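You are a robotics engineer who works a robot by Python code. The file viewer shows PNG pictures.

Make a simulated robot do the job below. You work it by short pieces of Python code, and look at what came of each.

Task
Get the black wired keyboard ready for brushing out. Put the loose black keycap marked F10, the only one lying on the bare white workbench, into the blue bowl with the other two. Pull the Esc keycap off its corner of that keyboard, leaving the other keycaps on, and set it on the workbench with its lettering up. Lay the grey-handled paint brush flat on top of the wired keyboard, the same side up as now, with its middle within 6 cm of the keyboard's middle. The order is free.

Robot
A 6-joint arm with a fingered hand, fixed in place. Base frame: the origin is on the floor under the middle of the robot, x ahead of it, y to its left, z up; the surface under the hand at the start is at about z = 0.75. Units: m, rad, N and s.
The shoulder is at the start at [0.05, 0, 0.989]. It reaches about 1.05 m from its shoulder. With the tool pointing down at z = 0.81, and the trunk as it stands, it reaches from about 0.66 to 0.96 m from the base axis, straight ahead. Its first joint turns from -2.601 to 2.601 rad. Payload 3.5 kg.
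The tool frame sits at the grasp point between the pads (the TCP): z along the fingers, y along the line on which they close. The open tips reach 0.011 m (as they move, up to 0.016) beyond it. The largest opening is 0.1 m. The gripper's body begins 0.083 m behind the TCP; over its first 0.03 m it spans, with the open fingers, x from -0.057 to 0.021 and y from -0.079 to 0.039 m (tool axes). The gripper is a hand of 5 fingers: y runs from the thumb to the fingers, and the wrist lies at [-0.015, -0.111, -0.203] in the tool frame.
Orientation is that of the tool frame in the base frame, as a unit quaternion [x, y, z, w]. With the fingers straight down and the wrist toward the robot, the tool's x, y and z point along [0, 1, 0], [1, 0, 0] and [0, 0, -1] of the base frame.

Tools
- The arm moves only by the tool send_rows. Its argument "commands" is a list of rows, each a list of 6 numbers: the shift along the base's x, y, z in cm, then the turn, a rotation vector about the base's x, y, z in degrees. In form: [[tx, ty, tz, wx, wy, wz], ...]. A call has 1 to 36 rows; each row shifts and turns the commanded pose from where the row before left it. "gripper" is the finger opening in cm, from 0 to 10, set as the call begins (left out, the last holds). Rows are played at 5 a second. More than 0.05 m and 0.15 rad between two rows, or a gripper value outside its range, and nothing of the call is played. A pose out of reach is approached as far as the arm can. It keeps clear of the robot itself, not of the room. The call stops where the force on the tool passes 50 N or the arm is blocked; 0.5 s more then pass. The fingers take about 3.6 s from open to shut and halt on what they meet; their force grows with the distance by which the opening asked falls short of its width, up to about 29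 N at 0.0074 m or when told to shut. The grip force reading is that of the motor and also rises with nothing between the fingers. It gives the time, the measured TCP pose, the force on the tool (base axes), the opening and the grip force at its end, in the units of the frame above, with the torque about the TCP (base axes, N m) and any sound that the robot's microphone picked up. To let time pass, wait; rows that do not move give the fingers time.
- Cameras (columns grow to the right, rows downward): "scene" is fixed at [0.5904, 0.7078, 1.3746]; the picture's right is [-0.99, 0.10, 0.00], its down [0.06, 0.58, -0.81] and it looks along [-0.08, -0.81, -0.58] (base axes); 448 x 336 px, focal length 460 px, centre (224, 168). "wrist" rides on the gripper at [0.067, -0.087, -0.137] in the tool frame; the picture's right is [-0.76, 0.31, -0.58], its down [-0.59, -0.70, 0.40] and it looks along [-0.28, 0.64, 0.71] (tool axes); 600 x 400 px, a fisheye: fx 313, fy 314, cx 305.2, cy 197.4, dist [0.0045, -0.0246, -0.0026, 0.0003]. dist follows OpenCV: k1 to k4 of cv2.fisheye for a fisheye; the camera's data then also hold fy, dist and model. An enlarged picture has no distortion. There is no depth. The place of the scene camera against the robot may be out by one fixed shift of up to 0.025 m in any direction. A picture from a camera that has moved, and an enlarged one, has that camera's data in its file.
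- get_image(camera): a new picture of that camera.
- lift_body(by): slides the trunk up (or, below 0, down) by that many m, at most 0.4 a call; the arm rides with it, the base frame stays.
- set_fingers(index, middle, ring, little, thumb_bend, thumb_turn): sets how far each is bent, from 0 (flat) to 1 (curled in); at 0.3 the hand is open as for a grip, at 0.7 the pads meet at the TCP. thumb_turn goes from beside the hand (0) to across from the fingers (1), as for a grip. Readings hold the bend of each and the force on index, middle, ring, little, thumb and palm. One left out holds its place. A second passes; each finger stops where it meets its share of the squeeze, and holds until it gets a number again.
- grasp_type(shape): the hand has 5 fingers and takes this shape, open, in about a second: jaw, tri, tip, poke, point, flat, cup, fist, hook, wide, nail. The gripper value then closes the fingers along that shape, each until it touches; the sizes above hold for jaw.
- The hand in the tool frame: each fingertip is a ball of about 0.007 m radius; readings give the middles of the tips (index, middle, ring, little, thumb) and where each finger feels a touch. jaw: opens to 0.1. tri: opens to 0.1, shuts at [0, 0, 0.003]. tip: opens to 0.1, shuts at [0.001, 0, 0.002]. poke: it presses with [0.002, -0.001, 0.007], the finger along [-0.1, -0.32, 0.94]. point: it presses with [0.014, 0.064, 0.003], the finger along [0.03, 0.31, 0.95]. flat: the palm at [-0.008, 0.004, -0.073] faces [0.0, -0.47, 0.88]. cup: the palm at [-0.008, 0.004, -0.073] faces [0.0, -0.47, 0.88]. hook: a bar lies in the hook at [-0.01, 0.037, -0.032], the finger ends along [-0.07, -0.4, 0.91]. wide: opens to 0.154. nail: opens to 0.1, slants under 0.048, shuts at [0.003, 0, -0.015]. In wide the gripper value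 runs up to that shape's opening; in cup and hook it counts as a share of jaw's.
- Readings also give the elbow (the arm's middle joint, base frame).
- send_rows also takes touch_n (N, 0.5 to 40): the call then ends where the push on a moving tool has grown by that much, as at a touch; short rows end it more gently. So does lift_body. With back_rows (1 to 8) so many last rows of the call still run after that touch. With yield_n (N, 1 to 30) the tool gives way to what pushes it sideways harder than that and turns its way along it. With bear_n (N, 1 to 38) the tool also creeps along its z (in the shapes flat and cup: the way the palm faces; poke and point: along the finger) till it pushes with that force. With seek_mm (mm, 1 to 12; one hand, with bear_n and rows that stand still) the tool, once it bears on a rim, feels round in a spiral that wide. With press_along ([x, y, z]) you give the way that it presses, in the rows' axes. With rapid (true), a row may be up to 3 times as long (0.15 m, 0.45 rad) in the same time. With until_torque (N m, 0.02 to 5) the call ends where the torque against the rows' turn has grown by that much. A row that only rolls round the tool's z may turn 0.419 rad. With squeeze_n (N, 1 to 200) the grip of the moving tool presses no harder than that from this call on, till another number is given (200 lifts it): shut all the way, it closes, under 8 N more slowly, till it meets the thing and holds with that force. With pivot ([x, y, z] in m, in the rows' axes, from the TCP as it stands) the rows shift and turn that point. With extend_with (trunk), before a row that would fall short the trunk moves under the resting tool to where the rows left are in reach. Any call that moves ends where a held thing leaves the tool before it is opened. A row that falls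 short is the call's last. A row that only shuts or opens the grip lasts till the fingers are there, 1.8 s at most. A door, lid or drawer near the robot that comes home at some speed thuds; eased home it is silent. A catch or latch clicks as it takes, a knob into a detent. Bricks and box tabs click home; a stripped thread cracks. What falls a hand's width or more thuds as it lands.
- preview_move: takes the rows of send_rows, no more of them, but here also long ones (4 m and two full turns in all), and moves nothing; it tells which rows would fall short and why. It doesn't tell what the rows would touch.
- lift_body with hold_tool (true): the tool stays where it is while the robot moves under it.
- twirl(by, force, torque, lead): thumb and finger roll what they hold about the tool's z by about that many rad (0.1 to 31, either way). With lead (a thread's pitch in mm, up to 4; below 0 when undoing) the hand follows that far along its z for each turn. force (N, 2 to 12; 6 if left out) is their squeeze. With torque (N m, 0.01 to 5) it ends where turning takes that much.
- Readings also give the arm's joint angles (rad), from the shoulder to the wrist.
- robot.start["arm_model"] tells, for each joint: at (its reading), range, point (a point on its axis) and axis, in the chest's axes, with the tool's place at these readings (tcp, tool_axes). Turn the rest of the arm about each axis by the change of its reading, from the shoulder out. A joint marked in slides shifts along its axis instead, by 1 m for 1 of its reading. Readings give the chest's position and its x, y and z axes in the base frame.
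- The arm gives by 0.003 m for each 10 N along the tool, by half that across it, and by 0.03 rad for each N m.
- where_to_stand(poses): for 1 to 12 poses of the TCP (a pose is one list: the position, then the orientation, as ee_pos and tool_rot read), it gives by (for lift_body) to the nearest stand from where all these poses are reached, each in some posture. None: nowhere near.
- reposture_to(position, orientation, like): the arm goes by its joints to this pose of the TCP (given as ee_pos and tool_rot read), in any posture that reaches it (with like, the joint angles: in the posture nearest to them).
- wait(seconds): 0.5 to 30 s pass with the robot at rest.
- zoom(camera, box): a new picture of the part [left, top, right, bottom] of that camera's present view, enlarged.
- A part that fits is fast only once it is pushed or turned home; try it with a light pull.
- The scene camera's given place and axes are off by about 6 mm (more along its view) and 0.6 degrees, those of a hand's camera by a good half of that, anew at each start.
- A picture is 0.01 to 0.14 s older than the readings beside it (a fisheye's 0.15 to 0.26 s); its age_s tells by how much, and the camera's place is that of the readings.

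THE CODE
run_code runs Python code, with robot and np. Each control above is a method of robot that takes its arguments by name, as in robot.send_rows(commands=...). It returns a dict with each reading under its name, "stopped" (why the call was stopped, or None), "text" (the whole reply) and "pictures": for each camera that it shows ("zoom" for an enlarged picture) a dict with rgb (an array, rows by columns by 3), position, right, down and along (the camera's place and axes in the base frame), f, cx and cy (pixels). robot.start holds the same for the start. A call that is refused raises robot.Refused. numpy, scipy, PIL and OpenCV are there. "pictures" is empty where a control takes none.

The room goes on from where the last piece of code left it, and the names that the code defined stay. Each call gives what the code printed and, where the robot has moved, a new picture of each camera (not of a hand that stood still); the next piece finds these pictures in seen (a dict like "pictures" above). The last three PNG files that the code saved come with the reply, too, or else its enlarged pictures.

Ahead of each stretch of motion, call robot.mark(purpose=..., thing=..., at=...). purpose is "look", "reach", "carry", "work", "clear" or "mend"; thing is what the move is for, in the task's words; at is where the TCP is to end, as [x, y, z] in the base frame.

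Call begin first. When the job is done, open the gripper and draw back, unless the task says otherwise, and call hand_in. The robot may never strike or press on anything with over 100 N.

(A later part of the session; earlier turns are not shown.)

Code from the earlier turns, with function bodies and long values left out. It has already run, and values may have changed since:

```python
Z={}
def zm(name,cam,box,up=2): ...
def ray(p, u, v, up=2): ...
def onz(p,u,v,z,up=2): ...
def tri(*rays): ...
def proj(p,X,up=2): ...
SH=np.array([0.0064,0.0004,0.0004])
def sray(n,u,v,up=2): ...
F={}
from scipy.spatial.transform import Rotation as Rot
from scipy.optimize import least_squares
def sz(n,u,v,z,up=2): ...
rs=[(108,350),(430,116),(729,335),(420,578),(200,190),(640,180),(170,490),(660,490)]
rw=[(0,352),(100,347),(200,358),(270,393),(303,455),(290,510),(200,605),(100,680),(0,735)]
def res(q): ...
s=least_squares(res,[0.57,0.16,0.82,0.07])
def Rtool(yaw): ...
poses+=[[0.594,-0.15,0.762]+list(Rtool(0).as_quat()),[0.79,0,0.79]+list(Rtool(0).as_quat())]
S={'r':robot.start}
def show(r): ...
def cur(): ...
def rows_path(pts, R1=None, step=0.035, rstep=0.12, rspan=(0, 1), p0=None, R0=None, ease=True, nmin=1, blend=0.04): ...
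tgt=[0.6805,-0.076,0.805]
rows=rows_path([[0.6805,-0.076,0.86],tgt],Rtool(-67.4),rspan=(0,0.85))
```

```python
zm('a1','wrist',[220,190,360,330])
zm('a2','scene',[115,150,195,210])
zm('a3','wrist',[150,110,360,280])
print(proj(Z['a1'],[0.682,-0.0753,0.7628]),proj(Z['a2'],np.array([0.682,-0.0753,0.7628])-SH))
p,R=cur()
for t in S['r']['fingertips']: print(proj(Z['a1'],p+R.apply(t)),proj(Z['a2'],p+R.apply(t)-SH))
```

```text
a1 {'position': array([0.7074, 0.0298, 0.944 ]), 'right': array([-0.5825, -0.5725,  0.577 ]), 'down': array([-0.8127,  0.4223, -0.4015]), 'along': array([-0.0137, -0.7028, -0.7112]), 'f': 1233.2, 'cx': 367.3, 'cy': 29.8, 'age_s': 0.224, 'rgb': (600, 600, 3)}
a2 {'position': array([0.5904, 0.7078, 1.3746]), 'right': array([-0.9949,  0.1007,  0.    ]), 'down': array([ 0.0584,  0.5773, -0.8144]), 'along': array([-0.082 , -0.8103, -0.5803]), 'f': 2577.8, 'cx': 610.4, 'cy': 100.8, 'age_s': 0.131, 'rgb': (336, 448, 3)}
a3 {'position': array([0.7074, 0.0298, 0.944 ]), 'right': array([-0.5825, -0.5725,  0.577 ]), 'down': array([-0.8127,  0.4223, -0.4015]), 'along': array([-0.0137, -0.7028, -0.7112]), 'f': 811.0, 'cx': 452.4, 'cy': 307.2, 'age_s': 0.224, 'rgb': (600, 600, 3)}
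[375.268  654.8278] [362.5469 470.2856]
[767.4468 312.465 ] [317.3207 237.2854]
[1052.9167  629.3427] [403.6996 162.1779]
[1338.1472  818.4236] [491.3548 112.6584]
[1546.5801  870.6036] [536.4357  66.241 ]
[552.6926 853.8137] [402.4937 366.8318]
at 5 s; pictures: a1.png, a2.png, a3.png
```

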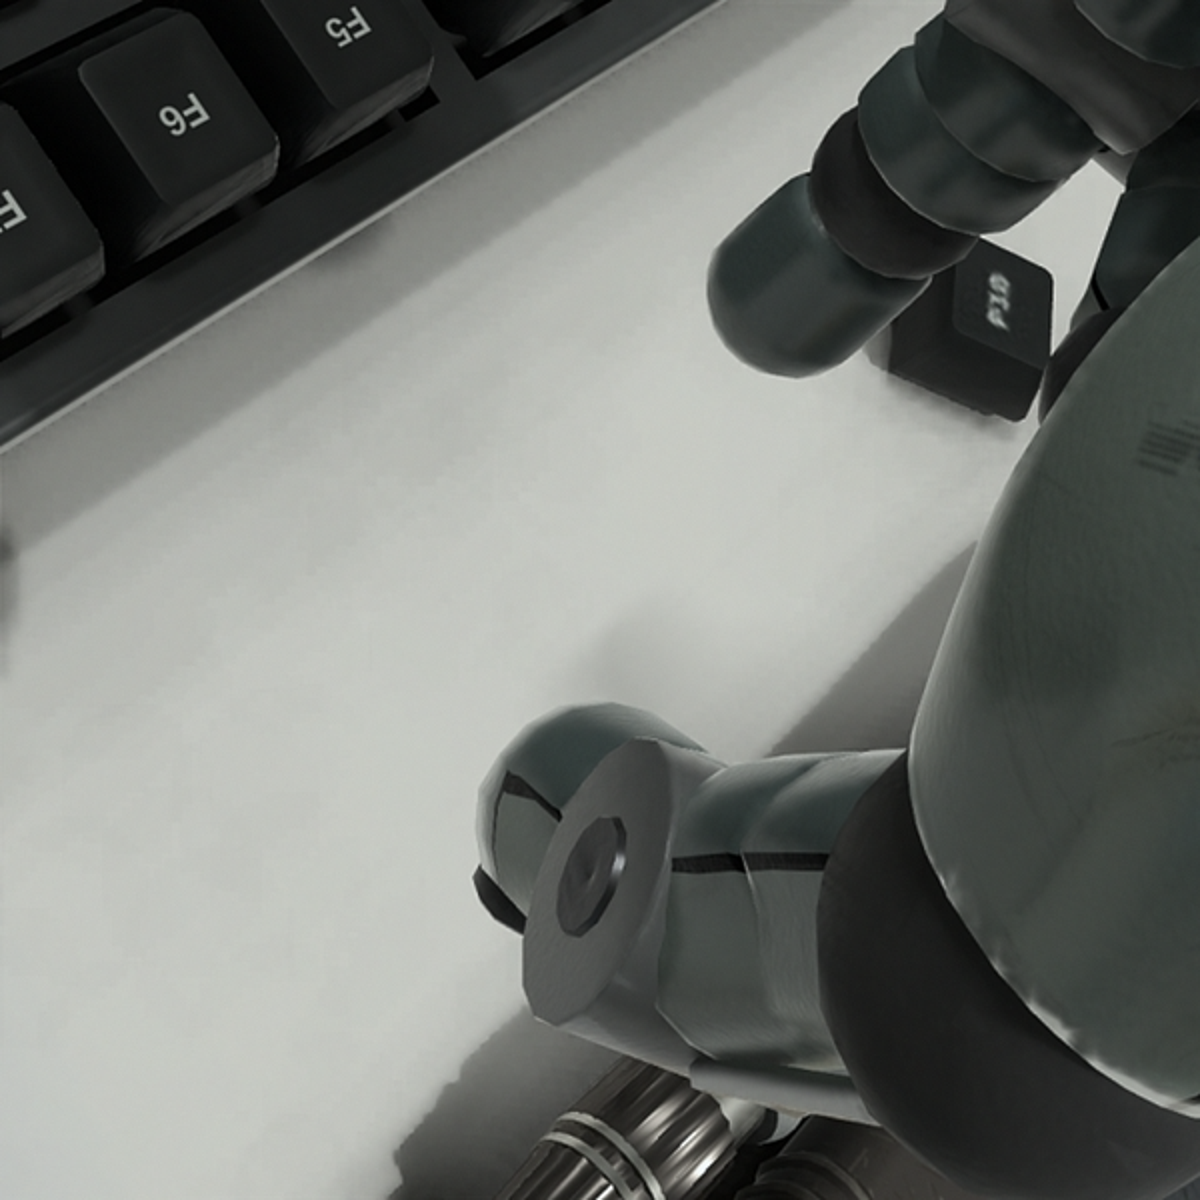

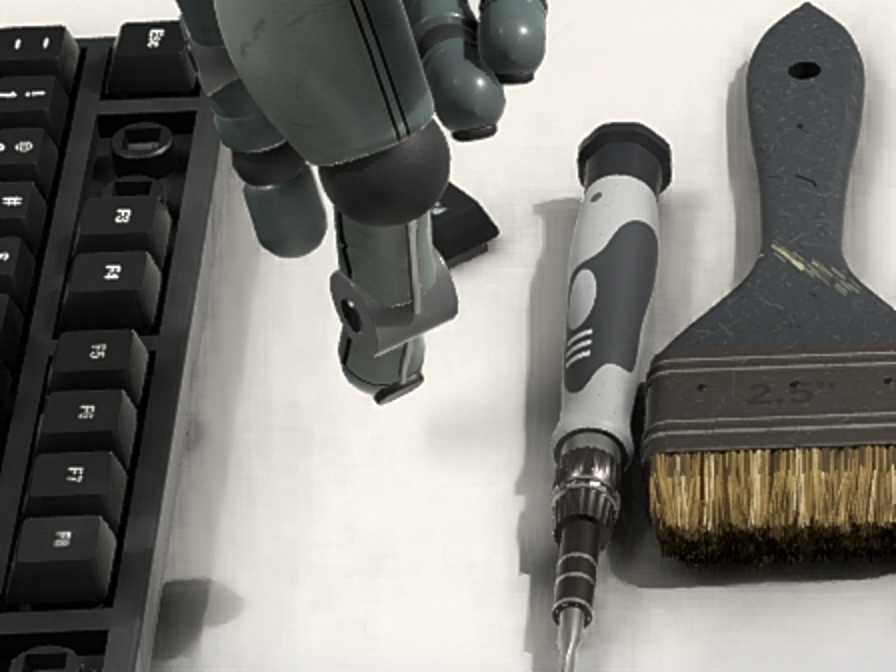

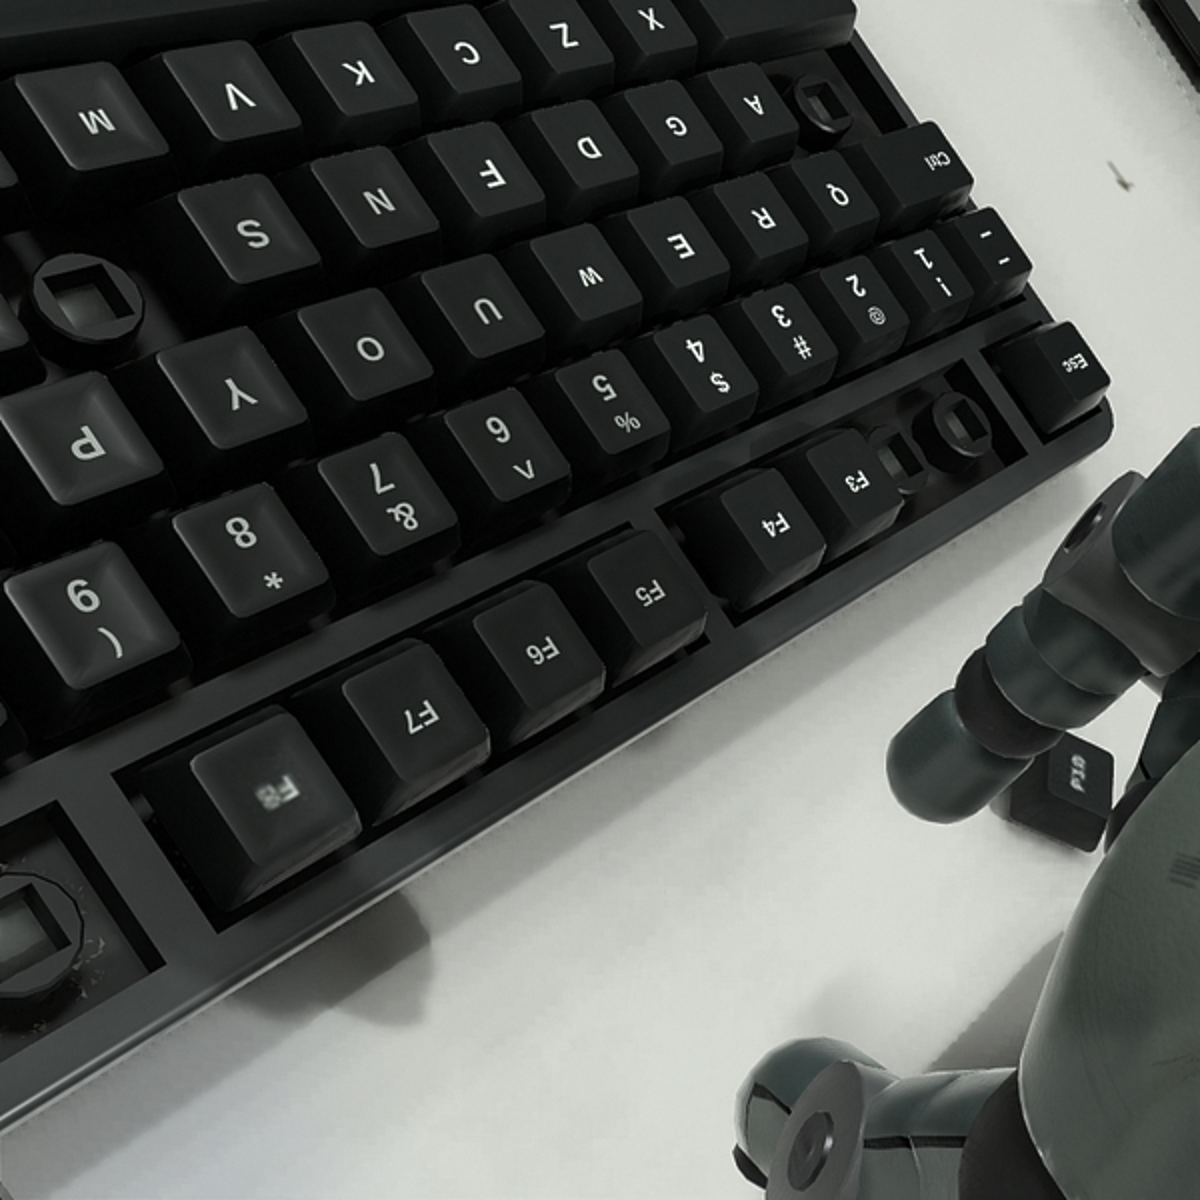

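```python
print('F10',tri(sray('a2',440,203),ray(Z['a1'],998,298)), onz(Z['a1'],998,298,0.7625))
OBS={
'Esc':[('s4',382,214),('w1',916,629),('a3',1075,362),('a2',156,39)],
'F3':[('s4',336,468),('w1',706,504),('a3',857,482),('a2',122,216)],
'F4':[('s4',320,548),('w1',640,466),('a3',776,527),('a2',112,272)],
'F5':[('w1',548,411),('a3',651,593),('a2',97,351)],
'F6':[('w1',478,369),('a3',542,650),('a2',86,412)],
'F7':[('w1',406,326),('a3',421,716),('a2',75,474)],
'F8':[('w1',332,279),('a3',277,792),('a2',61,540)],
'R':[('s4',27,414),('w1',841,355),('a3',763,219)],
'5':[('s4',97,611),('w1',657,322),('a3',604,387)],
'4':[('s4',115,529),('w1',721,360),('a3',696,350)],
'O':[('w1',595,199),('a3',370,349)],
'M':[('w1',628,35),('a3',96,121)],
'S':[('w1',620,119),('a3',253,234)],
'X':[('w1',912,229),('a3',651,19)],
'Z':[('w1',860,191),('a3',564,35)],
'N':[('w1',681,160),('a3',379,200)],
'D':[('w1',799,239),('a3',590,148)],
'8':[('w1',458,196),('a3',241,532)],
'9':[('w1',389,153),('a3',83,596)],
'mark':[('s4',240,37),('w3',1119,612),('a3',1124,183)],
}
for k,o in OBS.items():
    rr=[ray(Z[n],u,v) for n,u,v in o if n[0]=='w' or n=='a3']
    print(k,tri(*rr))
zm('a4','scene',[135,155,175,185])
zm('a5','wrist',[315,210,355,250])
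zm('a6','wrist',[290,135,350,195])
```

```text
F10 (array([ 0.6684, -0.1535,  0.7692]), [array([-0.0001, -0.0001,  0.0002]), array([ 0.0001,  0.0001, -0.0002])]) [ 0.6667 -0.1609  0.7625]
Esc (array([ 0.7243, -0.205 ,  0.778 ]), [array([-0.0023,  0.0003, -0.0006]), array([ 0.0023, -0.0003,  0.0006])])
F3 (array([ 0.7262, -0.1413,  0.7798]), [array([-0.0023,  0.0003, -0.0006]), array([ 0.0023, -0.0003,  0.0006])])
F4 (array([ 0.7267, -0.1226,  0.7801]), [array([-0.0022,  0.0003, -0.0006]), array([ 0.0022, -0.0003,  0.0006])])
F5 (array([ 0.7275, -0.0969,  0.7819]), [array([-0.0021,  0.0004, -0.0005]), array([ 0.0021, -0.0004,  0.0005])])
F6 (array([ 0.7282, -0.0782,  0.7829]), [array([-0.002 ,  0.0004, -0.0005]), array([ 0.002 , -0.0004,  0.0005])])
F7 (array([ 0.7285, -0.0592,  0.7853]), [array([-0.0019,  0.0004, -0.0005]), array([ 0.0019, -0.0004,  0.0005])])
F8 (array([ 0.7289, -0.04  ,  0.7886]), [array([-0.002 ,  0.0005, -0.0005]), array([ 0.002 , -0.0005,  0.0005])])
R (array([ 0.7695, -0.1607,  0.7772]), [array([-0.0027, -0.0002, -0.0007]), array([0.0027, 0.0002, 0.0007])])
5 (array([ 0.7547, -0.112 ,  0.7798]), [array([-0.0023, -0.    , -0.0006]), array([0.0023, 0.    , 0.0006])])
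4 (array([ 0.7545, -0.131 ,  0.7787]), [array([-0.0025, -0.    , -0.0006]), array([0.0025, 0.    , 0.0006])])
O (array([ 0.7715, -0.0852,  0.7793]), [array([-0.0025, -0.0004, -0.0007]), array([0.0025, 0.0004, 0.0007])])
M (array([ 0.8113, -0.0748,  0.7747]), [array([-0.0023, -0.0012, -0.0007]), array([0.0023, 0.0012, 0.0007])])
S (array([ 0.7912, -0.0824,  0.777 ]), [array([-0.0026, -0.0008, -0.0007]), array([0.0026, 0.0008, 0.0007])])
X (array([ 0.8067, -0.1674,  0.7763]), [array([-0.0026, -0.0007, -0.0007]), array([0.0026, 0.0007, 0.0007])])
Z (array([ 0.8081, -0.1496,  0.7755]), [array([-0.0027, -0.0008, -0.0008]), array([0.0027, 0.0008, 0.0008])])
N (array([ 0.7902, -0.1007,  0.7777]), [array([-0.0025, -0.0007, -0.0007]), array([0.0025, 0.0007, 0.0007])])
D (array([ 0.7886, -0.1379,  0.7777]), [array([-0.0026, -0.0005, -0.0007]), array([0.0026, 0.0005, 0.0007])])
8 (array([ 0.7563, -0.0557,  0.7826]), [array([-0.0024, -0.0001, -0.0006]), array([0.0024, 0.0001, 0.0006])])
9 (array([ 0.7568, -0.0375,  0.7831]), [array([-0.0024, -0.0002, -0.0006]), array([0.0024, 0.0002, 0.0006])])
mark (array([ 0.7551, -0.2963,  0.7524]), [array([-0.0025,  0.    , -0.0007]), array([ 0.0025, -0.    ,  0.0007])])
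a4 {'position': array([0.5904, 0.7078, 1.3746]), 'right': array([-0.9949,  0.1007,  0.    ]), 'down': array([ 0.0584,  0.5773, -0.8144]), 'along': array([-0.082 , -0.8103, -0.5803]), 'f': 5155.6, 'cx': 996.8, 'cy': 145.6, 'age_s': 0.131, 'rgb': (336, 448, 3)}
a5 {'position': array([0.7074, 0.0298, 0.944 ]), 'right': array([-0.5825, -0.5725,  0.577 ]), 'down': array([-0.8127,  0.4223, -0.4015]), 'along': array([-0.0137, -0.7028, -0.7112]), 'f': 2238.2, 'cx': 83.8, 'cy': 63.8, 'age_s': 0.224, 'rgb': (600, 600, 3)}
a6 {'position': array([0.7074, 0.0298, 0.944 ]), 'right': array([-0.5825, -0.5725,  0.577 ]), 'down': array([-0.8127,  0.4223, -0.4015]), 'along': array([-0.0137, -0.7028, -0.7112]), 'f': 2238.2, 'cx': 191.3, 'cy': 535.3, 'age_s': 0.224, 'rgb': (600, 600, 3)}
at 5 s; pictures: a4.png, a5.png, a6.png
```

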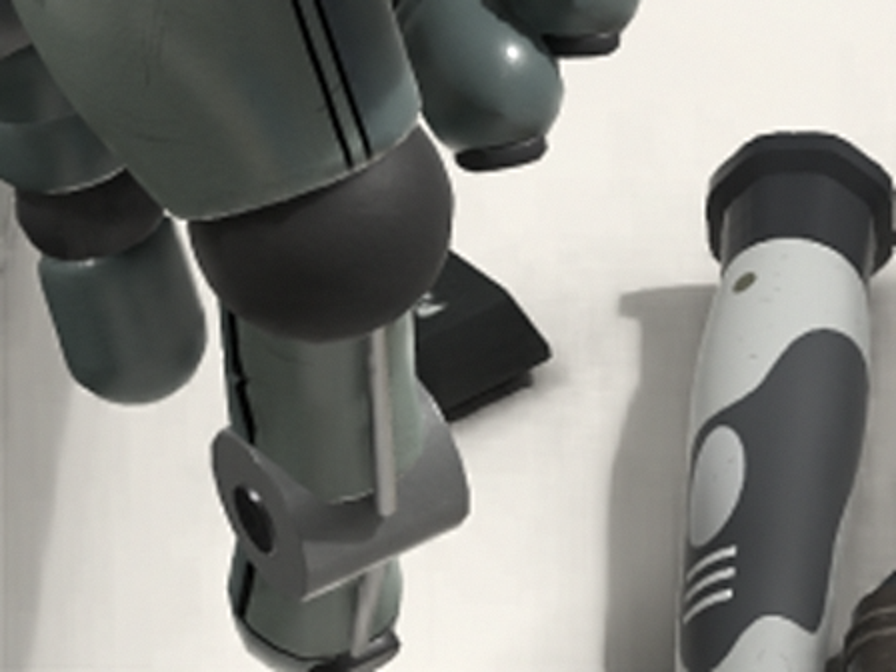

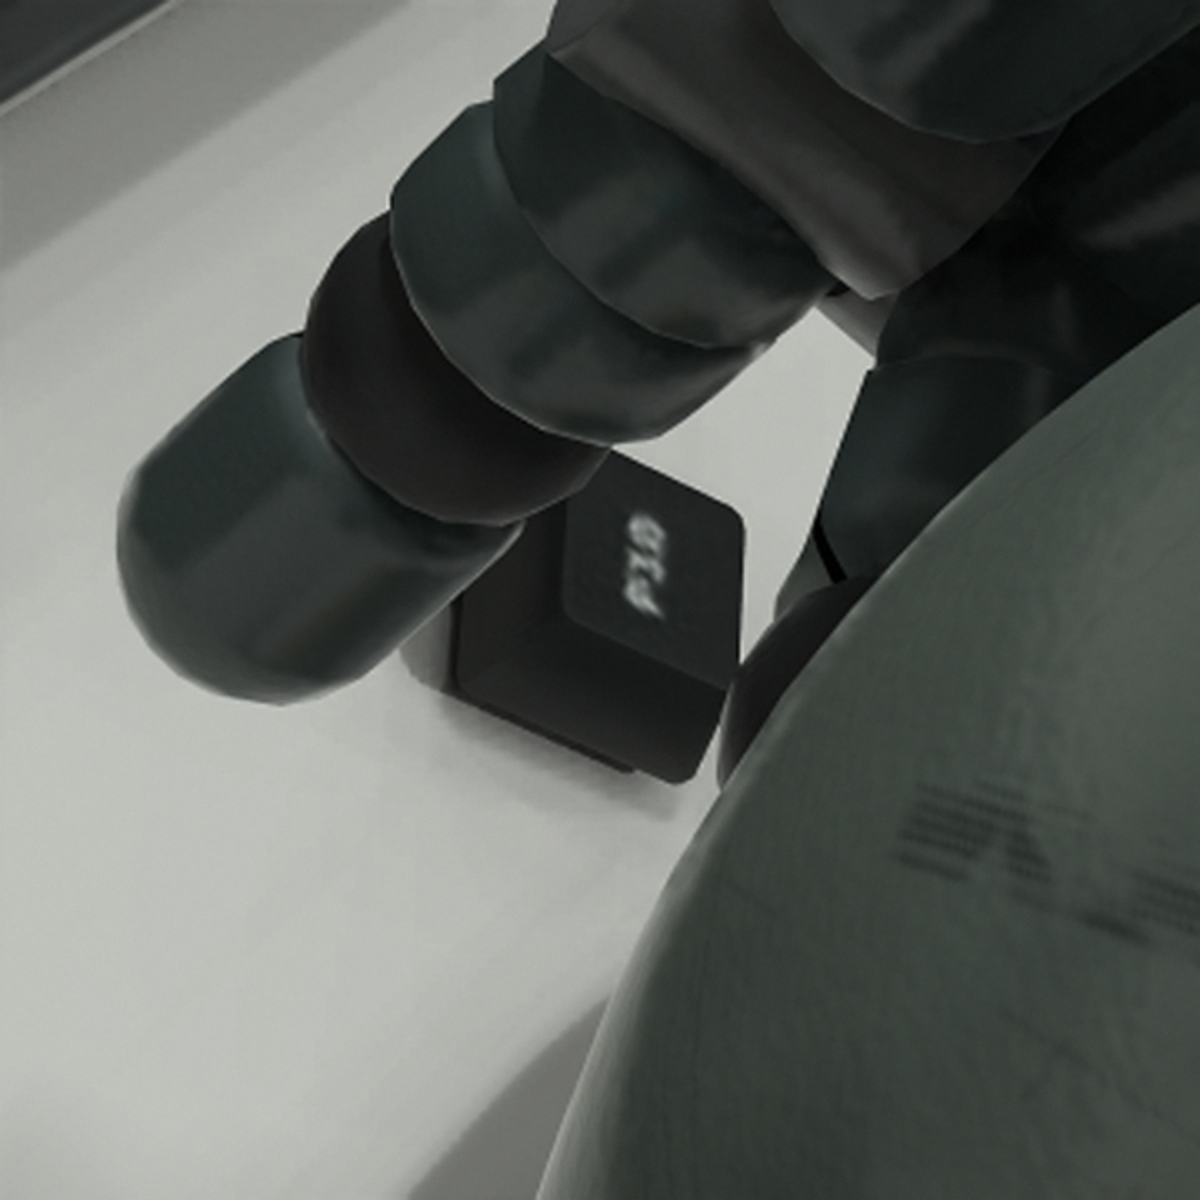

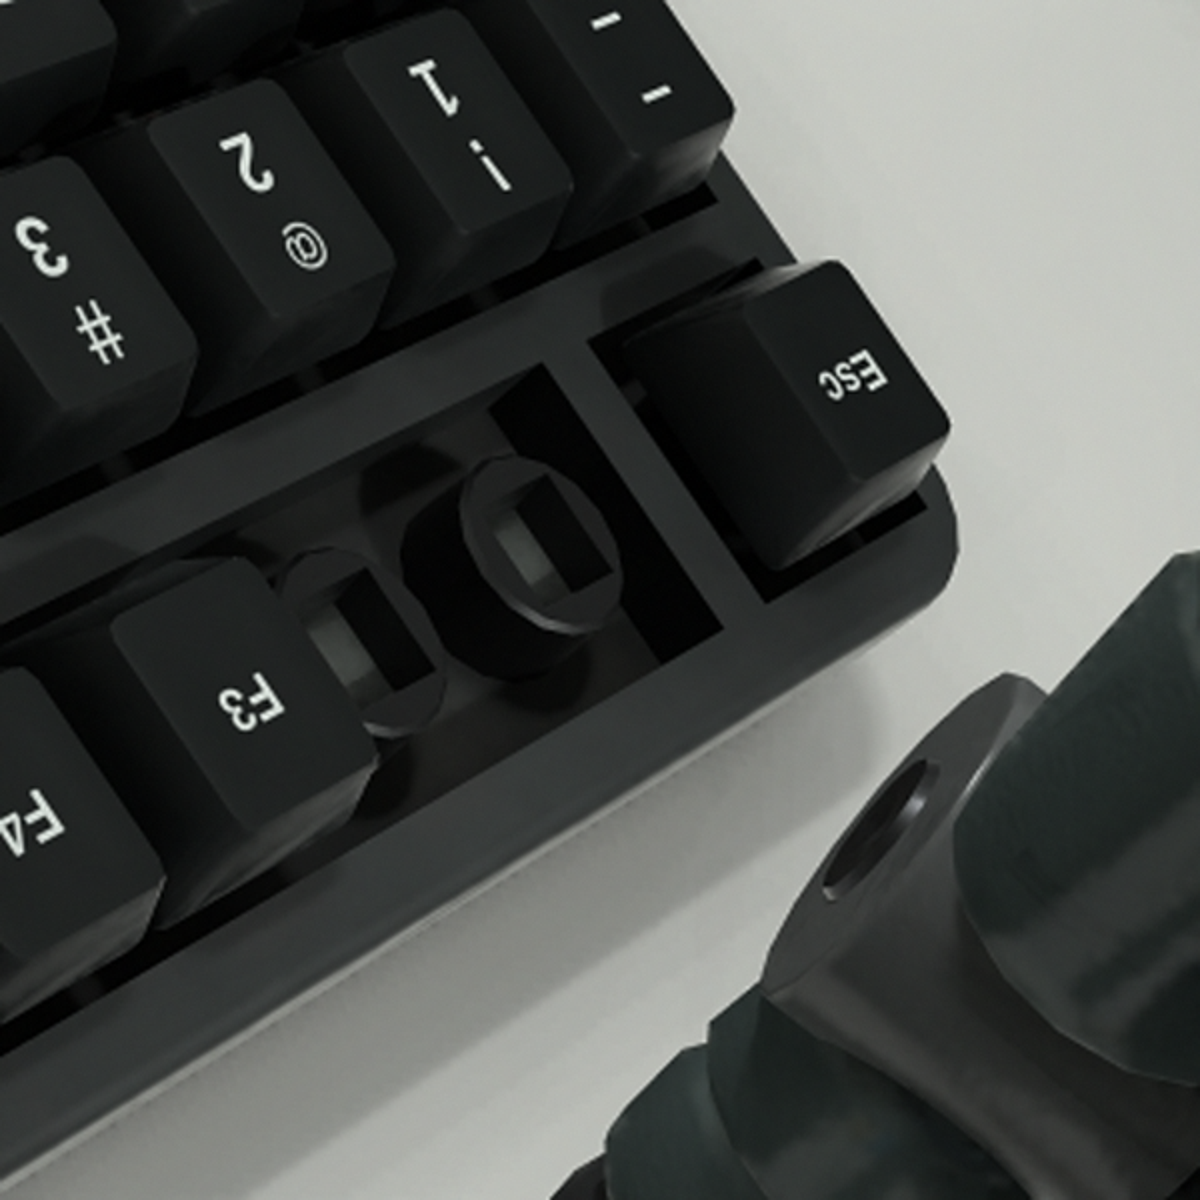

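```python
POSE={}  # view-> (p,R,id)
p0=np.array(robot.start['ee_pos']);R0=Rot.from_quat(robot.start['tool_rot'])
for n in ['w1','w2','w3','w4']: POSE[n]=0
for n in ['a1','a3','a5','a6']: POSE[n]=1
p,R=cur()
ft=np.array(S['r']['fingertips'])
KNOWN=[('a5',277,545,p+R.apply(ft[0]),1),('a1',592,822,p+R.apply(ft[4]),1),('a4',136,335,p+R.apply(ft[0]),1),('a2',382,355,p+R.apply(ft[4]),1)]
OBS['Esc']+= [('a6',853,376),('w3',494,590)]
OBS['F3']+= [('a6',252,703)]
OBS.update({'hole':[('s7',468,126),('w2',840,719)],'nail1':[('s7',366,443),('w1',170,1014)],'nail2':[('s7',459,440),('w1',98,1139)],
'dot':[('a4',744,282),('w1',516,1002)],'bF1':[('s6',425,421),('w2',120,549)],'bF11':[('s6',433,522),('w2',35,517)],
'wellA':[('a6',766,603),('w3',330,638),('s4',445,297)],'wellB':[('a6',723,628),('w3',289,614),('s4',441,319)],'wellC':[('a6',926,509),('w3',496,737),('s4',457,221)],
'wellD':[('a6',588,340),('s4',303,303)],
'E1':[('a6',853,483),('w3',418,628),('s4',429,232)],'E2':[('a6',953,428),('w3',521,683),('s4',431,187)],'E3':[('a6',838,256),('s4',332,191)],'E4':[('a6',738,303),('s4',325,237)],
'nTL':[('a5',565,612)],'nBL':[('a5',735,690),('a4',503,287)],'nbBL':[('a5',688,786),('a4',552,357)],
})
del OBS['nTL']
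CAL={'q':np.zeros(12+6*12)}
def cam(n,q=None):
    if q is None: q=CAL['q']
    p=Z[n];M=np.c_[p['right'],p['down'],p['along']];o=np.array(p['position'])
    if n in POSE:
        i=POSE[n];e=q[12+6*i:18+6*i]
        o=o+M@q[0:3]+e[:3];M=Rot.from_rotvec(e[3:]).as_matrix()@M@Rot.from_rotvec(q[3:6]).as_matrix()
    else:
        o=o+q[6:9];M=M@Rot.from_rotvec(q[9:12]).as_matrix()
    return dict(position=o,right=M[:,0],down=M[:,1],along=M[:,2],f=p['f'],cx=p['cx'],cy=p['cy'])
PT={}
ZPRI={}
def ba():
    keys=list(OBS);nq=len(CAL['q'])
    X0=np.array([PT[k] if k in PT else tri(*[ray(cam(n),u,v) for n,u,v in OBS[k]])[0] for k in keys])
    sig=np.r_[[0.0025]*3,[0.005]*3,[0.012]*3,[0.008]*3,np.tile([0.0004]*3+[0.001]*3,12)]
    def res(x):
        q=x[:nq];X=x[nq:].reshape(-1,3);r=list(q/sig);C={n:cam(n,q) for n in Z}
        for k,Xk in zip(keys,X):
            for n,u,v in OBS[k]: r+=list((proj(C[n],Xk)-[u,v])/max(1.5,Z[n]['f']*2*0.0007))
            if k in ZPRI: r.append((Xk[2]-ZPRI[k][0])/ZPRI[k][1])
        for n,u,v,Xk,i in KNOWN:
            d=np.linalg.norm(Xk-C[n]['position'])
            r+=list((proj(C[n],Xk+q[12+6*i:15+6*i])-[u,v])/(0.0006/d*Z[n]['f']*2))
        return np.array(r)
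    s=least_squares(res,np.r_[CAL['q'],X0.ravel()],loss='soft_l1',x_scale=0.001)
    CAL['q']=s.x[:nq]
    cov=np.linalg.inv(s.jac.T@s.jac);sd=np.sqrt(np.diag(cov))
    print('cal',s.x[:12],'rms',np.sqrt(np.mean(s.fun**2)),'max',np.abs(s.fun).max()); print('known',s.fun[-2*len(KNOWN):])
    for k,X,e in zip(keys,s.x[nq:].reshape(-1,3),sd[nq:].reshape(-1,3)): PT[k]=X; print(k,X,e)
ba()
```

```text
cal [-0.0021  0.0013 -0.0048  0.0014 -0.0006  0.0005  0.0054 -0.0077 -0.0097
  0.0005  0.0021  0.0019] rms 0.298575749725915 max 1.9172089818077858
known [ 0.0649  0.6251 -0.0513 -0.6928  0.4025  0.1283 -0.7812 -0.1668]
Esc [ 0.7231 -0.2059  0.7747] [0.0008 0.0015 0.0015]
F3 [ 0.7253 -0.1418  0.7752] [0.0006 0.0012 0.0014]
F4 [ 0.7259 -0.123   0.775 ] [0.0006 0.0012 0.0014]
F5 [ 0.7269 -0.0974  0.7754] [0.0006 0.0011 0.0014]
F6 [ 0.7278 -0.0785  0.7753] [0.0006 0.0011 0.0014]
F7 [ 0.7284 -0.0596  0.7758] [0.0006 0.001  0.0015]
F8 [ 0.7293 -0.0404  0.7761] [0.0006 0.0009 0.0015]
R [ 0.7691 -0.1603  0.7743] [0.0008 0.0015 0.0016]
5 [ 0.7546 -0.1117  0.7753] [0.0007 0.0012 0.0015]
4 [ 0.7542 -0.1308  0.7747] [0.0007 0.0013 0.0015]
O [ 0.7716 -0.084   0.7752] [0.0008 0.0012 0.0017]
M [ 0.8105 -0.0717  0.7744] [0.001  0.0012 0.0018]
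S [ 0.791  -0.0803  0.7745] [0.0009 0.0012 0.0017]
X [ 0.8065 -0.1659  0.7747] [0.001  0.0016 0.0017]
Z [ 0.8078 -0.148   0.7739] [0.001  0.0015 0.0017]
N [ 0.7901 -0.0989  0.7753] [0.0009 0.0013 0.0017]
D [ 0.7884 -0.1367  0.7754] [0.0009 0.0014 0.0016]
8 [ 0.7568 -0.0548  0.7758] [0.0007 0.0011 0.0018]
9 [ 0.7577 -0.0363  0.775 ] [0.0008 0.0011 0.0021]
mark [ 0.7544 -0.297   0.75  ] [0.0011 0.0023 0.0022]
hole [ 0.5898 -0.2021  0.7599] [0.001  0.0025 0.0025]
nail1 [ 0.6137 -0.0878  0.7651] [0.0006 0.0011 0.0016]
nail2 [ 0.5958 -0.0867  0.7652] [0.0006 0.0011 0.0017]
dot [ 0.6332 -0.1493  0.7676] [0.0007 0.0013 0.0018]
bF1 [0.5692 0.1628 0.7663] [0.0012 0.0012 0.0017]
bF11 [0.5702 0.1919 0.7658] [0.0013 0.0013 0.0018]
wellA [ 0.7144 -0.1951  0.7666] [0.0007 0.0014 0.0016]
wellB [ 0.7146 -0.1902  0.7664] [0.0007 0.0014 0.0015]
wellC [ 0.7136 -0.2162  0.766 ] [0.0008 0.0016 0.0016]
wellD [ 0.735  -0.197   0.7658] [0.0013 0.0082 0.0064]
E1 [ 0.7172 -0.1994  0.7746] [0.0008 0.0014 0.0015]
E2 [ 0.7169 -0.2117  0.7748] [0.0008 0.0016 0.0016]
E3 [ 0.7299 -0.2072  0.7783] [0.0014 0.0116 0.008 ]
E4 [ 0.731  -0.2005  0.7746] [0.0013 0.0099 0.0072]
nBL [ 0.6579 -0.1566  0.7632] [0.0008 0.0024 0.0023]
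nbBL [ 0.6534 -0.1579  0.754 ] [0.0008 0.0022 0.0023]
at 5 s; pictures: none, as the robot has not moved
```

```python
F={}
for k,(a,b) in {'TL':((352,390),(595,406)),'TR':((308,320),(762,404)),'BR':((425,237),(743,600)),'BL':((470,307),(569,602)),'bTL':((385,462),(527,430)),'bBL':((542,352),(492,688)),'txt':((384,319),(664,495))}.items():
    F[k],e=tri(ray(cam('s5'),*a),ray(cam('w4'),*b)); print(k,F[k],e[0])
c0=(F['TL']+F['TR']+F['BR']+F['BL'])/4
ob=[('TL','a5',565,612),('BL','a5',735,690),('BR','a5',745,512),('bTL','a5',456,688),('bBL','a5',688,786),('txt','a5',645,566),('BL','a4',503,287),('bBL','a4',552,357)]
def mv(q,X): return c0+np.r_[q[0],q[1],0]+Rot.from_rotvec([0,0,q[2]]).apply(X-c0)
s=least_squares(lambda q:np.concatenate([proj(cam(n),mv(q,F[k]))-[u,v] for k,n,u,v in ob]),[0,-0.08,0])
print(s.x,np.degrees(s.x[2]),s.fun)
def mv6(q,X): return c0+q[:3]+Rot.from_rotvec(q[3:]).apply(X-c0)
s6=least_squares(lambda q:np.concatenate([proj(cam(n),mv6(q,F[k]))-[u,v] for k,n,u,v in ob]),[0,-0.08,0,0,0,0])
print(s6.x,s6.fun)
G={k:mv6(s6.x,F[k]) for k in F}
for k in G: print(k,G[k])
w=G['TR']-G['TL']+G['BR']-G['BL'];print(np.degrees(np.arctan2(w[1],w[0])),mv6(s6.x,c0))
n=np.cross(w,G['TL']-G['BL']+G['TR']-G['BR']);print(n/np.linalg.norm(n))
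print('screwdriver edge',onz(cam('a4'),705,205,0.759),onz(cam('a4'),690,380,0.759))
```

```text
TL [ 0.6813 -0.0657  0.7587] [0. 0. 0.]
TR [ 0.6859 -0.0768  0.7586] [0.0001 0.     0.    ]
BR [ 0.6744 -0.0814  0.764 ] [-0.0001 -0.     -0.    ]
BL [ 0.6699 -0.07    0.7642] [-0.0001 -0.     -0.    ]
bTL [ 0.6788 -0.0636  0.7515] [-0.0001 -0.     -0.    ]
bBL [ 0.6637 -0.0694  0.7588] [-0. -0. -0.]
txt [ 0.6782 -0.073   0.7611] [-0.0001 -0.     -0.    ]
[-0.0111 -0.0851  0.0511] 2.92773561926327 [-47.87   -10.9489  -4.4652  -6.9015  24.2842  10.8519  -6.3201   4.2387
  40.099   12.5565 -10.7271  -3.4478 -10.514    1.9297   6.9528 -26.288 ]
[-0.0112 -0.0843  0.0013  0.1947 -0.3852  0.2756] [-3.072   1.2557  0.658   3.5552 -2.866   0.1358  4.0408 -2.5386  0.5442
  0.7249  0.999  -2.7506  1.983   5.5531 -2.8239 -5.4176]
TL [ 0.6683 -0.149   0.7627]
TR [ 0.6758 -0.1585  0.7629]
BR [ 0.6651 -0.1668  0.7626]
BL [ 0.6576 -0.157   0.7626]
bTL [ 0.6679 -0.1459  0.7554]
bBL [ 0.6537 -0.1566  0.7553]
txt [ 0.667  -0.1572  0.7626]
-52.166470179090375 [ 0.6667 -0.1578  0.7627]
[-0.0154  0.0018  0.9999]
screwdriver edge [ 0.6377 -0.1756  0.759 ] [ 0.6393 -0.145   0.759 ]
at 5 s; pictures: none, as the robot has not moved
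```

```python
robot.mark(purpose='reach',thing='loose black keycap marked F10',at=[0.6667,-0.1578,0.762])
rows=rows_path([[0.6667,-0.1578,0.803],[0.6667,-0.1578,0.782]],Rtool(-52.2),step=0.02,blend=0.03)
show(robot.send_rows(commands=rows))
zm('b1','wrist',[250,210,350,320]);POSE['b1']=2
zm('b2','scene',[125,150,185,195])
zm('b3','wrist',[130,130,330,300]);POSE['b3']=2
print(proj(cam('b1'),G['txt']))
```

```text
stopped None
time_s 7.1
ee_pos [0.6664, -0.1584, 0.7809]
tool_rot [0.945, 0.327, -0.001, 0.0]
wrist_force [-0.3, -0.6, 0.9]
ft_torque [0.0, 0.01, 0.0]
finger_gap 0.0333
gripper_force 0.1
bend [0.57, 0.91, 0.94, 0.96, 0.58, 1.0]
finger forces [0.1, 0.1, 0.0, 0.0, 0.0, 0.0]
fingertips [[-0.0003, 0.0228, 0.0038], [-0.0082, -0.0109, -0.0319], [-0.0238, -0.0164, -0.0411], [-0.0334, -0.0156, -0.0477], [0.0002, -0.0235, 0.0033]]
joint angles [0.148, 1.562, 0.0, 0.061, -0.48, -1.11, 0.873]
joints allow a turn about the tool's z of [1.571, -2.793]
b1 {'position': array([ 0.666 , -0.049 ,  0.9164]), 'right': array([-0.4054, -0.7073,  0.5791]), 'down': array([-0.8979,  0.1889, -0.3977]), 'along': array([ 0.1719, -0.6811, -0.7117]), 'f': 1595.0, 'cx': 328.7, 'cy': -64.3, 'age_s': 0.207, 'rgb': (600, 600, 3)}
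b2 {'position': array([0.5904, 0.7078, 1.3746]), 'right': array([-0.9949,  0.1007,  0.    ]), 'down': array([ 0.0584,  0.5773, -0.8144]), 'along': array([-0.082 , -0.8103, -0.5803]), 'f': 3437.1, 'cx': 739.2, 'cy': 134.4, 'age_s': 0.114, 'rgb': (336, 448, 3)}
b3 {'position': array([ 0.666 , -0.049 ,  0.9164]), 'right': array([-0.4054, -0.7073,  0.5791]), 'down': array([-0.8979,  0.1889, -0.3977]), 'along': array([ 0.1719, -0.6811, -0.7117]), 'f': 812.4, 'cx': 533.0, 'cy': 243.9, 'age_s': 0.207, 'rgb': (600, 600, 3)}
[477.0008 529.2568]
at 7 s; pictures: scene, wrist, b1.png, b2.png, b3.png
```

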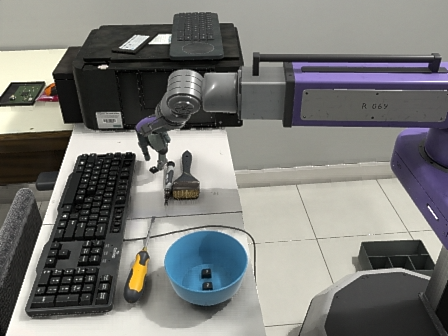

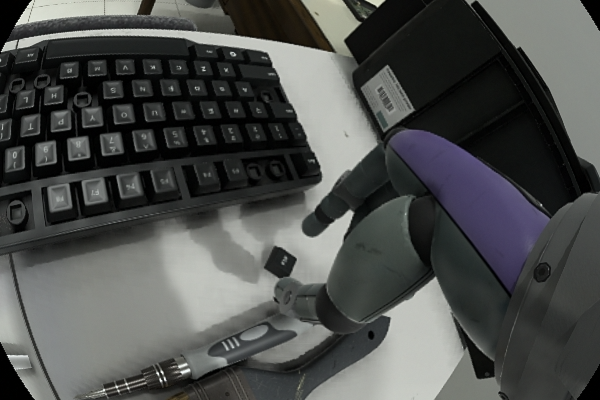

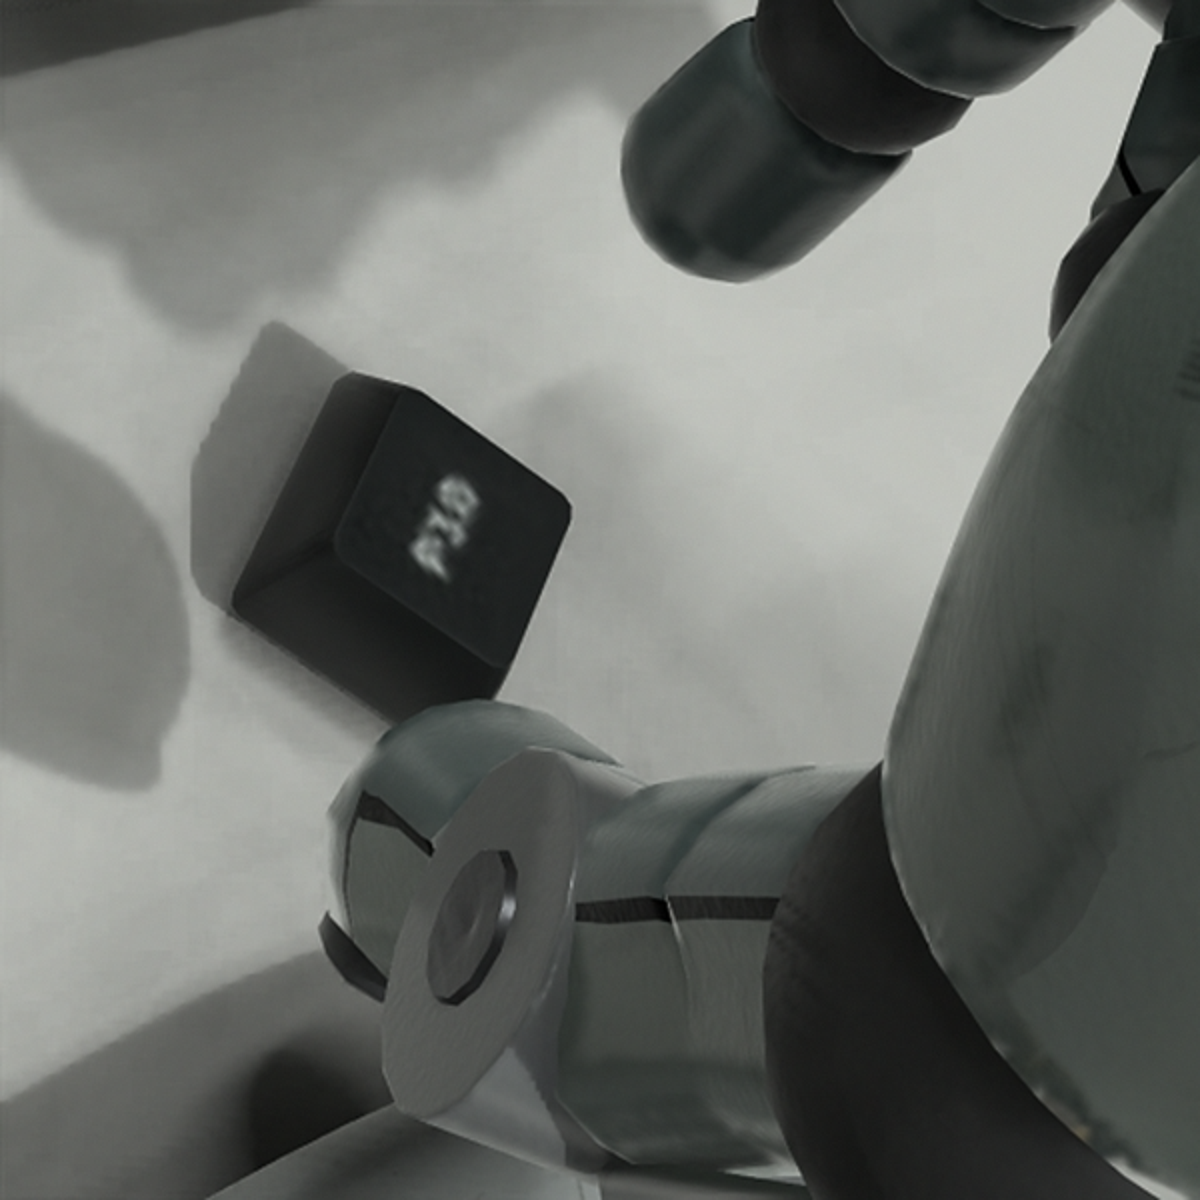

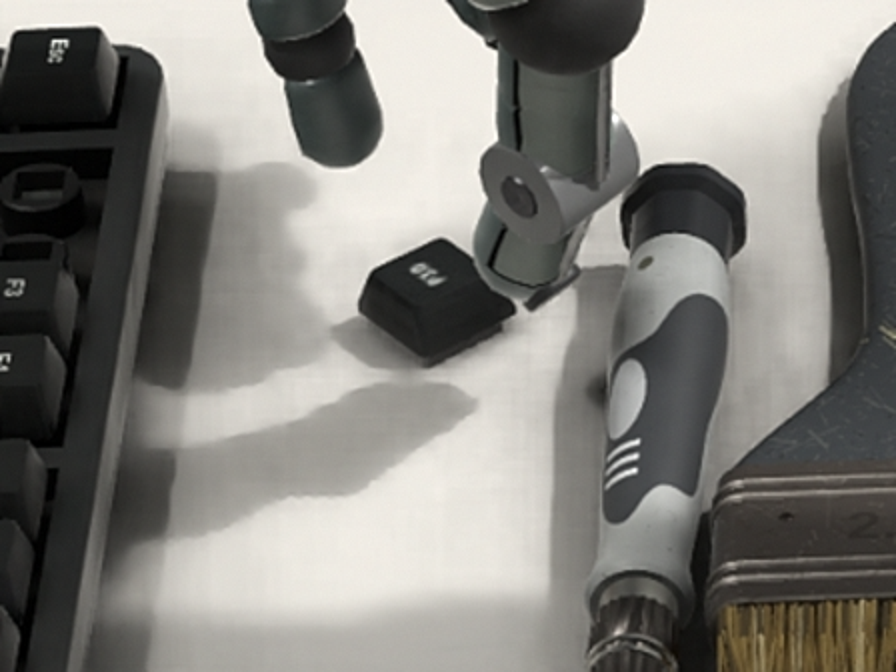

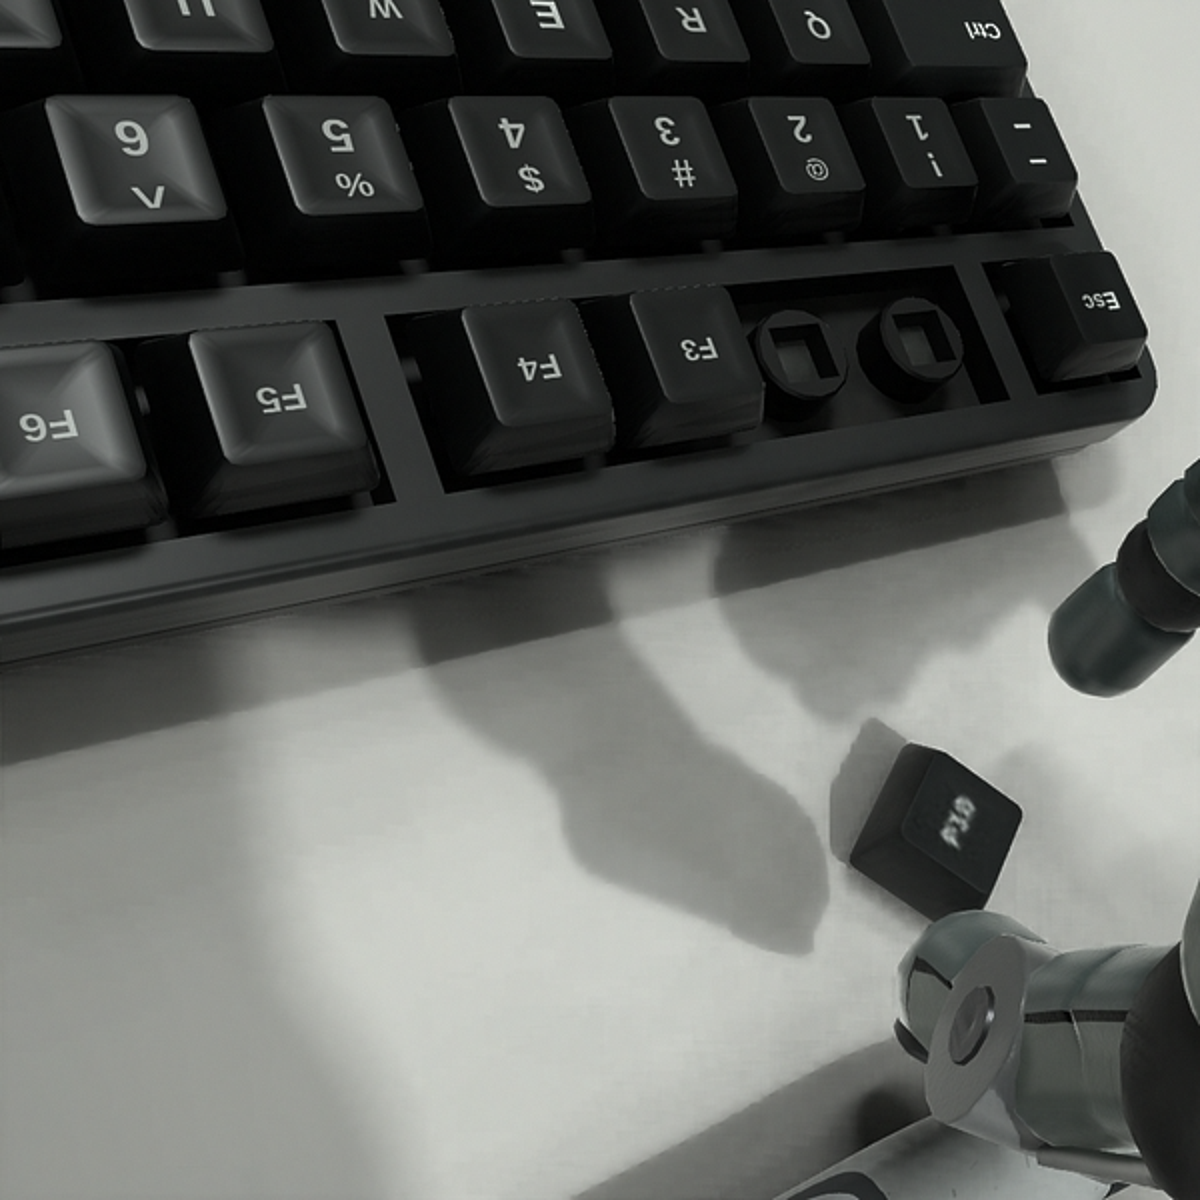

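```python
for k,(u,v) in {'Esc':(1101,301),'F3':(699,349),'F4':(539,367),'F5':(281,399),'F6':(48,426),'5':(338,136),'4':(512,133),'R':(691,20),'wellB':(1010,400),'wellA':(1043,394),'wellC':(1142,380),'wellD':(985,263),'E1':(1078,346),'E2':(1149,337),'E3':(1113,250),'E4':(1047,255)}.items(): OBS[k].append(('b3',u,v))
OBS['nBL']+=[('b1',503,670)]
OBS['ntxt']=[('a5',645,566),('b1',445,526),('b2',427,274)]
OBS['nTL']=[('a5',565,612),('b1',330,552)]
OBS['nBR']=[('a5',745,512),('b1',575,505),('b2',441,236)]
p,R=cur();ft=np.array(S['r']['fingertips'])
KNOWN+=[('b2',338,122,p+R.apply(ft[0]),2),('b2',527,245,p+R.apply(ft[4]),2)]
ba()
zt=PT['ntxt'][2]
cs=np.array([onz(cam('b1'),u,v,zt) for u,v in [(330,552),(408,384),(575,505),(503,670)]]);print(cs,cs.mean(0),R.inv().apply(cs.mean(0)-p))
w=cs[1]-cs[0]+cs[2]-cs[3];print(np.degrees(np.arctan2(w[1],w[0])), CAL['q'][24:30])
```

```text
cal [-0.0014  0.0013 -0.0062  0.0046 -0.0019  0.0015  0.0035 -0.0051 -0.0105
  0.0027 -0.0005  0.0003] rms 0.6267233118370461 max 4.975552003405296
known [-0.2633  1.3084 -0.3638 -0.611   1.2705  0.7994 -0.2131  0.3613 -0.5228
 -1.381  -1.9035 -0.99  ]
Esc [ 0.724  -0.205   0.7753] [0.0007 0.0015 0.0018]
F3 [ 0.7261 -0.1412  0.7755] [0.0006 0.0011 0.0015]
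F4 [ 0.7267 -0.1222  0.7756] [0.0006 0.001  0.0015]
F5 [ 0.7276 -0.0968  0.7755] [0.0006 0.001  0.0015]
F6 [ 0.7284 -0.078   0.7751] [0.0006 0.0009 0.0015]
F7 [ 0.729  -0.0588  0.776 ] [0.0006 0.001  0.0016]
F8 [ 0.7299 -0.0396  0.7762] [0.0006 0.001  0.0017]
R [ 0.77   -0.1594  0.7749] [0.0008 0.0013 0.0017]
5 [ 0.7555 -0.1112  0.7752] [0.0006 0.0011 0.0016]
4 [ 0.755  -0.1301  0.7751] [0.0007 0.0011 0.0016]
O [ 0.7724 -0.0831  0.7756] [0.0008 0.0012 0.0018]
M [ 0.8114 -0.0706  0.7749] [0.0011 0.0012 0.0019]
S [ 0.7919 -0.0794  0.7751] [0.0009 0.0012 0.0019]
X [ 0.8075 -0.165   0.7754] [0.001  0.0016 0.0019]
Z [ 0.8088 -0.147   0.7746] [0.001  0.0015 0.0019]
N [ 0.791  -0.098   0.7758] [0.0009 0.0012 0.0018]
D [ 0.7893 -0.1358  0.776 ] [0.0008 0.0014 0.0018]
8 [ 0.7575 -0.0539  0.7761] [0.0008 0.0011 0.0019]
9 [ 0.7583 -0.0354  0.7753] [0.0008 0.0011 0.0021]
mark [ 0.7556 -0.296   0.7507] [0.001  0.0024 0.0024]
hole [ 0.5907 -0.2013  0.7607] [0.0009 0.0025 0.0026]
nail1 [ 0.6142 -0.0872  0.7654] [0.0006 0.001  0.0018]
nail2 [ 0.5963 -0.0862  0.7655] [0.0006 0.0011 0.0018]
dot [ 0.6338 -0.1487  0.7681] [0.0006 0.0013 0.002 ]
bF1 [0.5688 0.1639 0.7665] [0.0012 0.0014 0.0017]
bF11 [0.5698 0.1931 0.7661] [0.0013 0.0015 0.0017]
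wellA [ 0.7153 -0.1944  0.7672] [0.0007 0.0015 0.0018]
wellB [ 0.7155 -0.1894  0.767 ] [0.0007 0.0014 0.0018]
wellC [ 0.7146 -0.2155  0.7664] [0.0007 0.0016 0.0019]
wellD [ 0.736  -0.1962  0.7665] [0.0007 0.0016 0.0019]
E1 [ 0.7182 -0.1985  0.775 ] [0.0007 0.0015 0.0018]
E2 [ 0.7178 -0.2111  0.7751] [0.0007 0.0016 0.0018]
E3 [ 0.7314 -0.2116  0.7754] [0.0008 0.0018 0.0019]
E4 [ 0.7317 -0.1984  0.7761] [0.0007 0.0016 0.0018]
nBL [ 0.6583 -0.1576  0.7621] [0.0006 0.0013 0.0017]
nbBL [ 0.6542 -0.1571  0.7545] [0.0007 0.0022 0.0024]
ntxt [ 0.6674 -0.1584  0.7613] [0.0006 0.0012 0.0017]
nTL [ 0.6687 -0.1498  0.7618] [0.0005 0.0012 0.0017]
nBR [ 0.6654 -0.1679  0.7617] [0.0006 0.0013 0.0017]
[[ 0.6687 -0.1502  0.7613]
 [ 0.6762 -0.1601  0.7613]
 [ 0.6654 -0.1681  0.7613]
 [ 0.6583 -0.1582  0.7613]] [ 0.6671 -0.1591  0.7613] [0.0002 0.001  0.0196]
-53.74440596345933 [-0.0003 -0.0002  0.0017 -0.0009 -0.0008 -0.005 ]
at 7 s; pictures: none, as the robot has not moved
```

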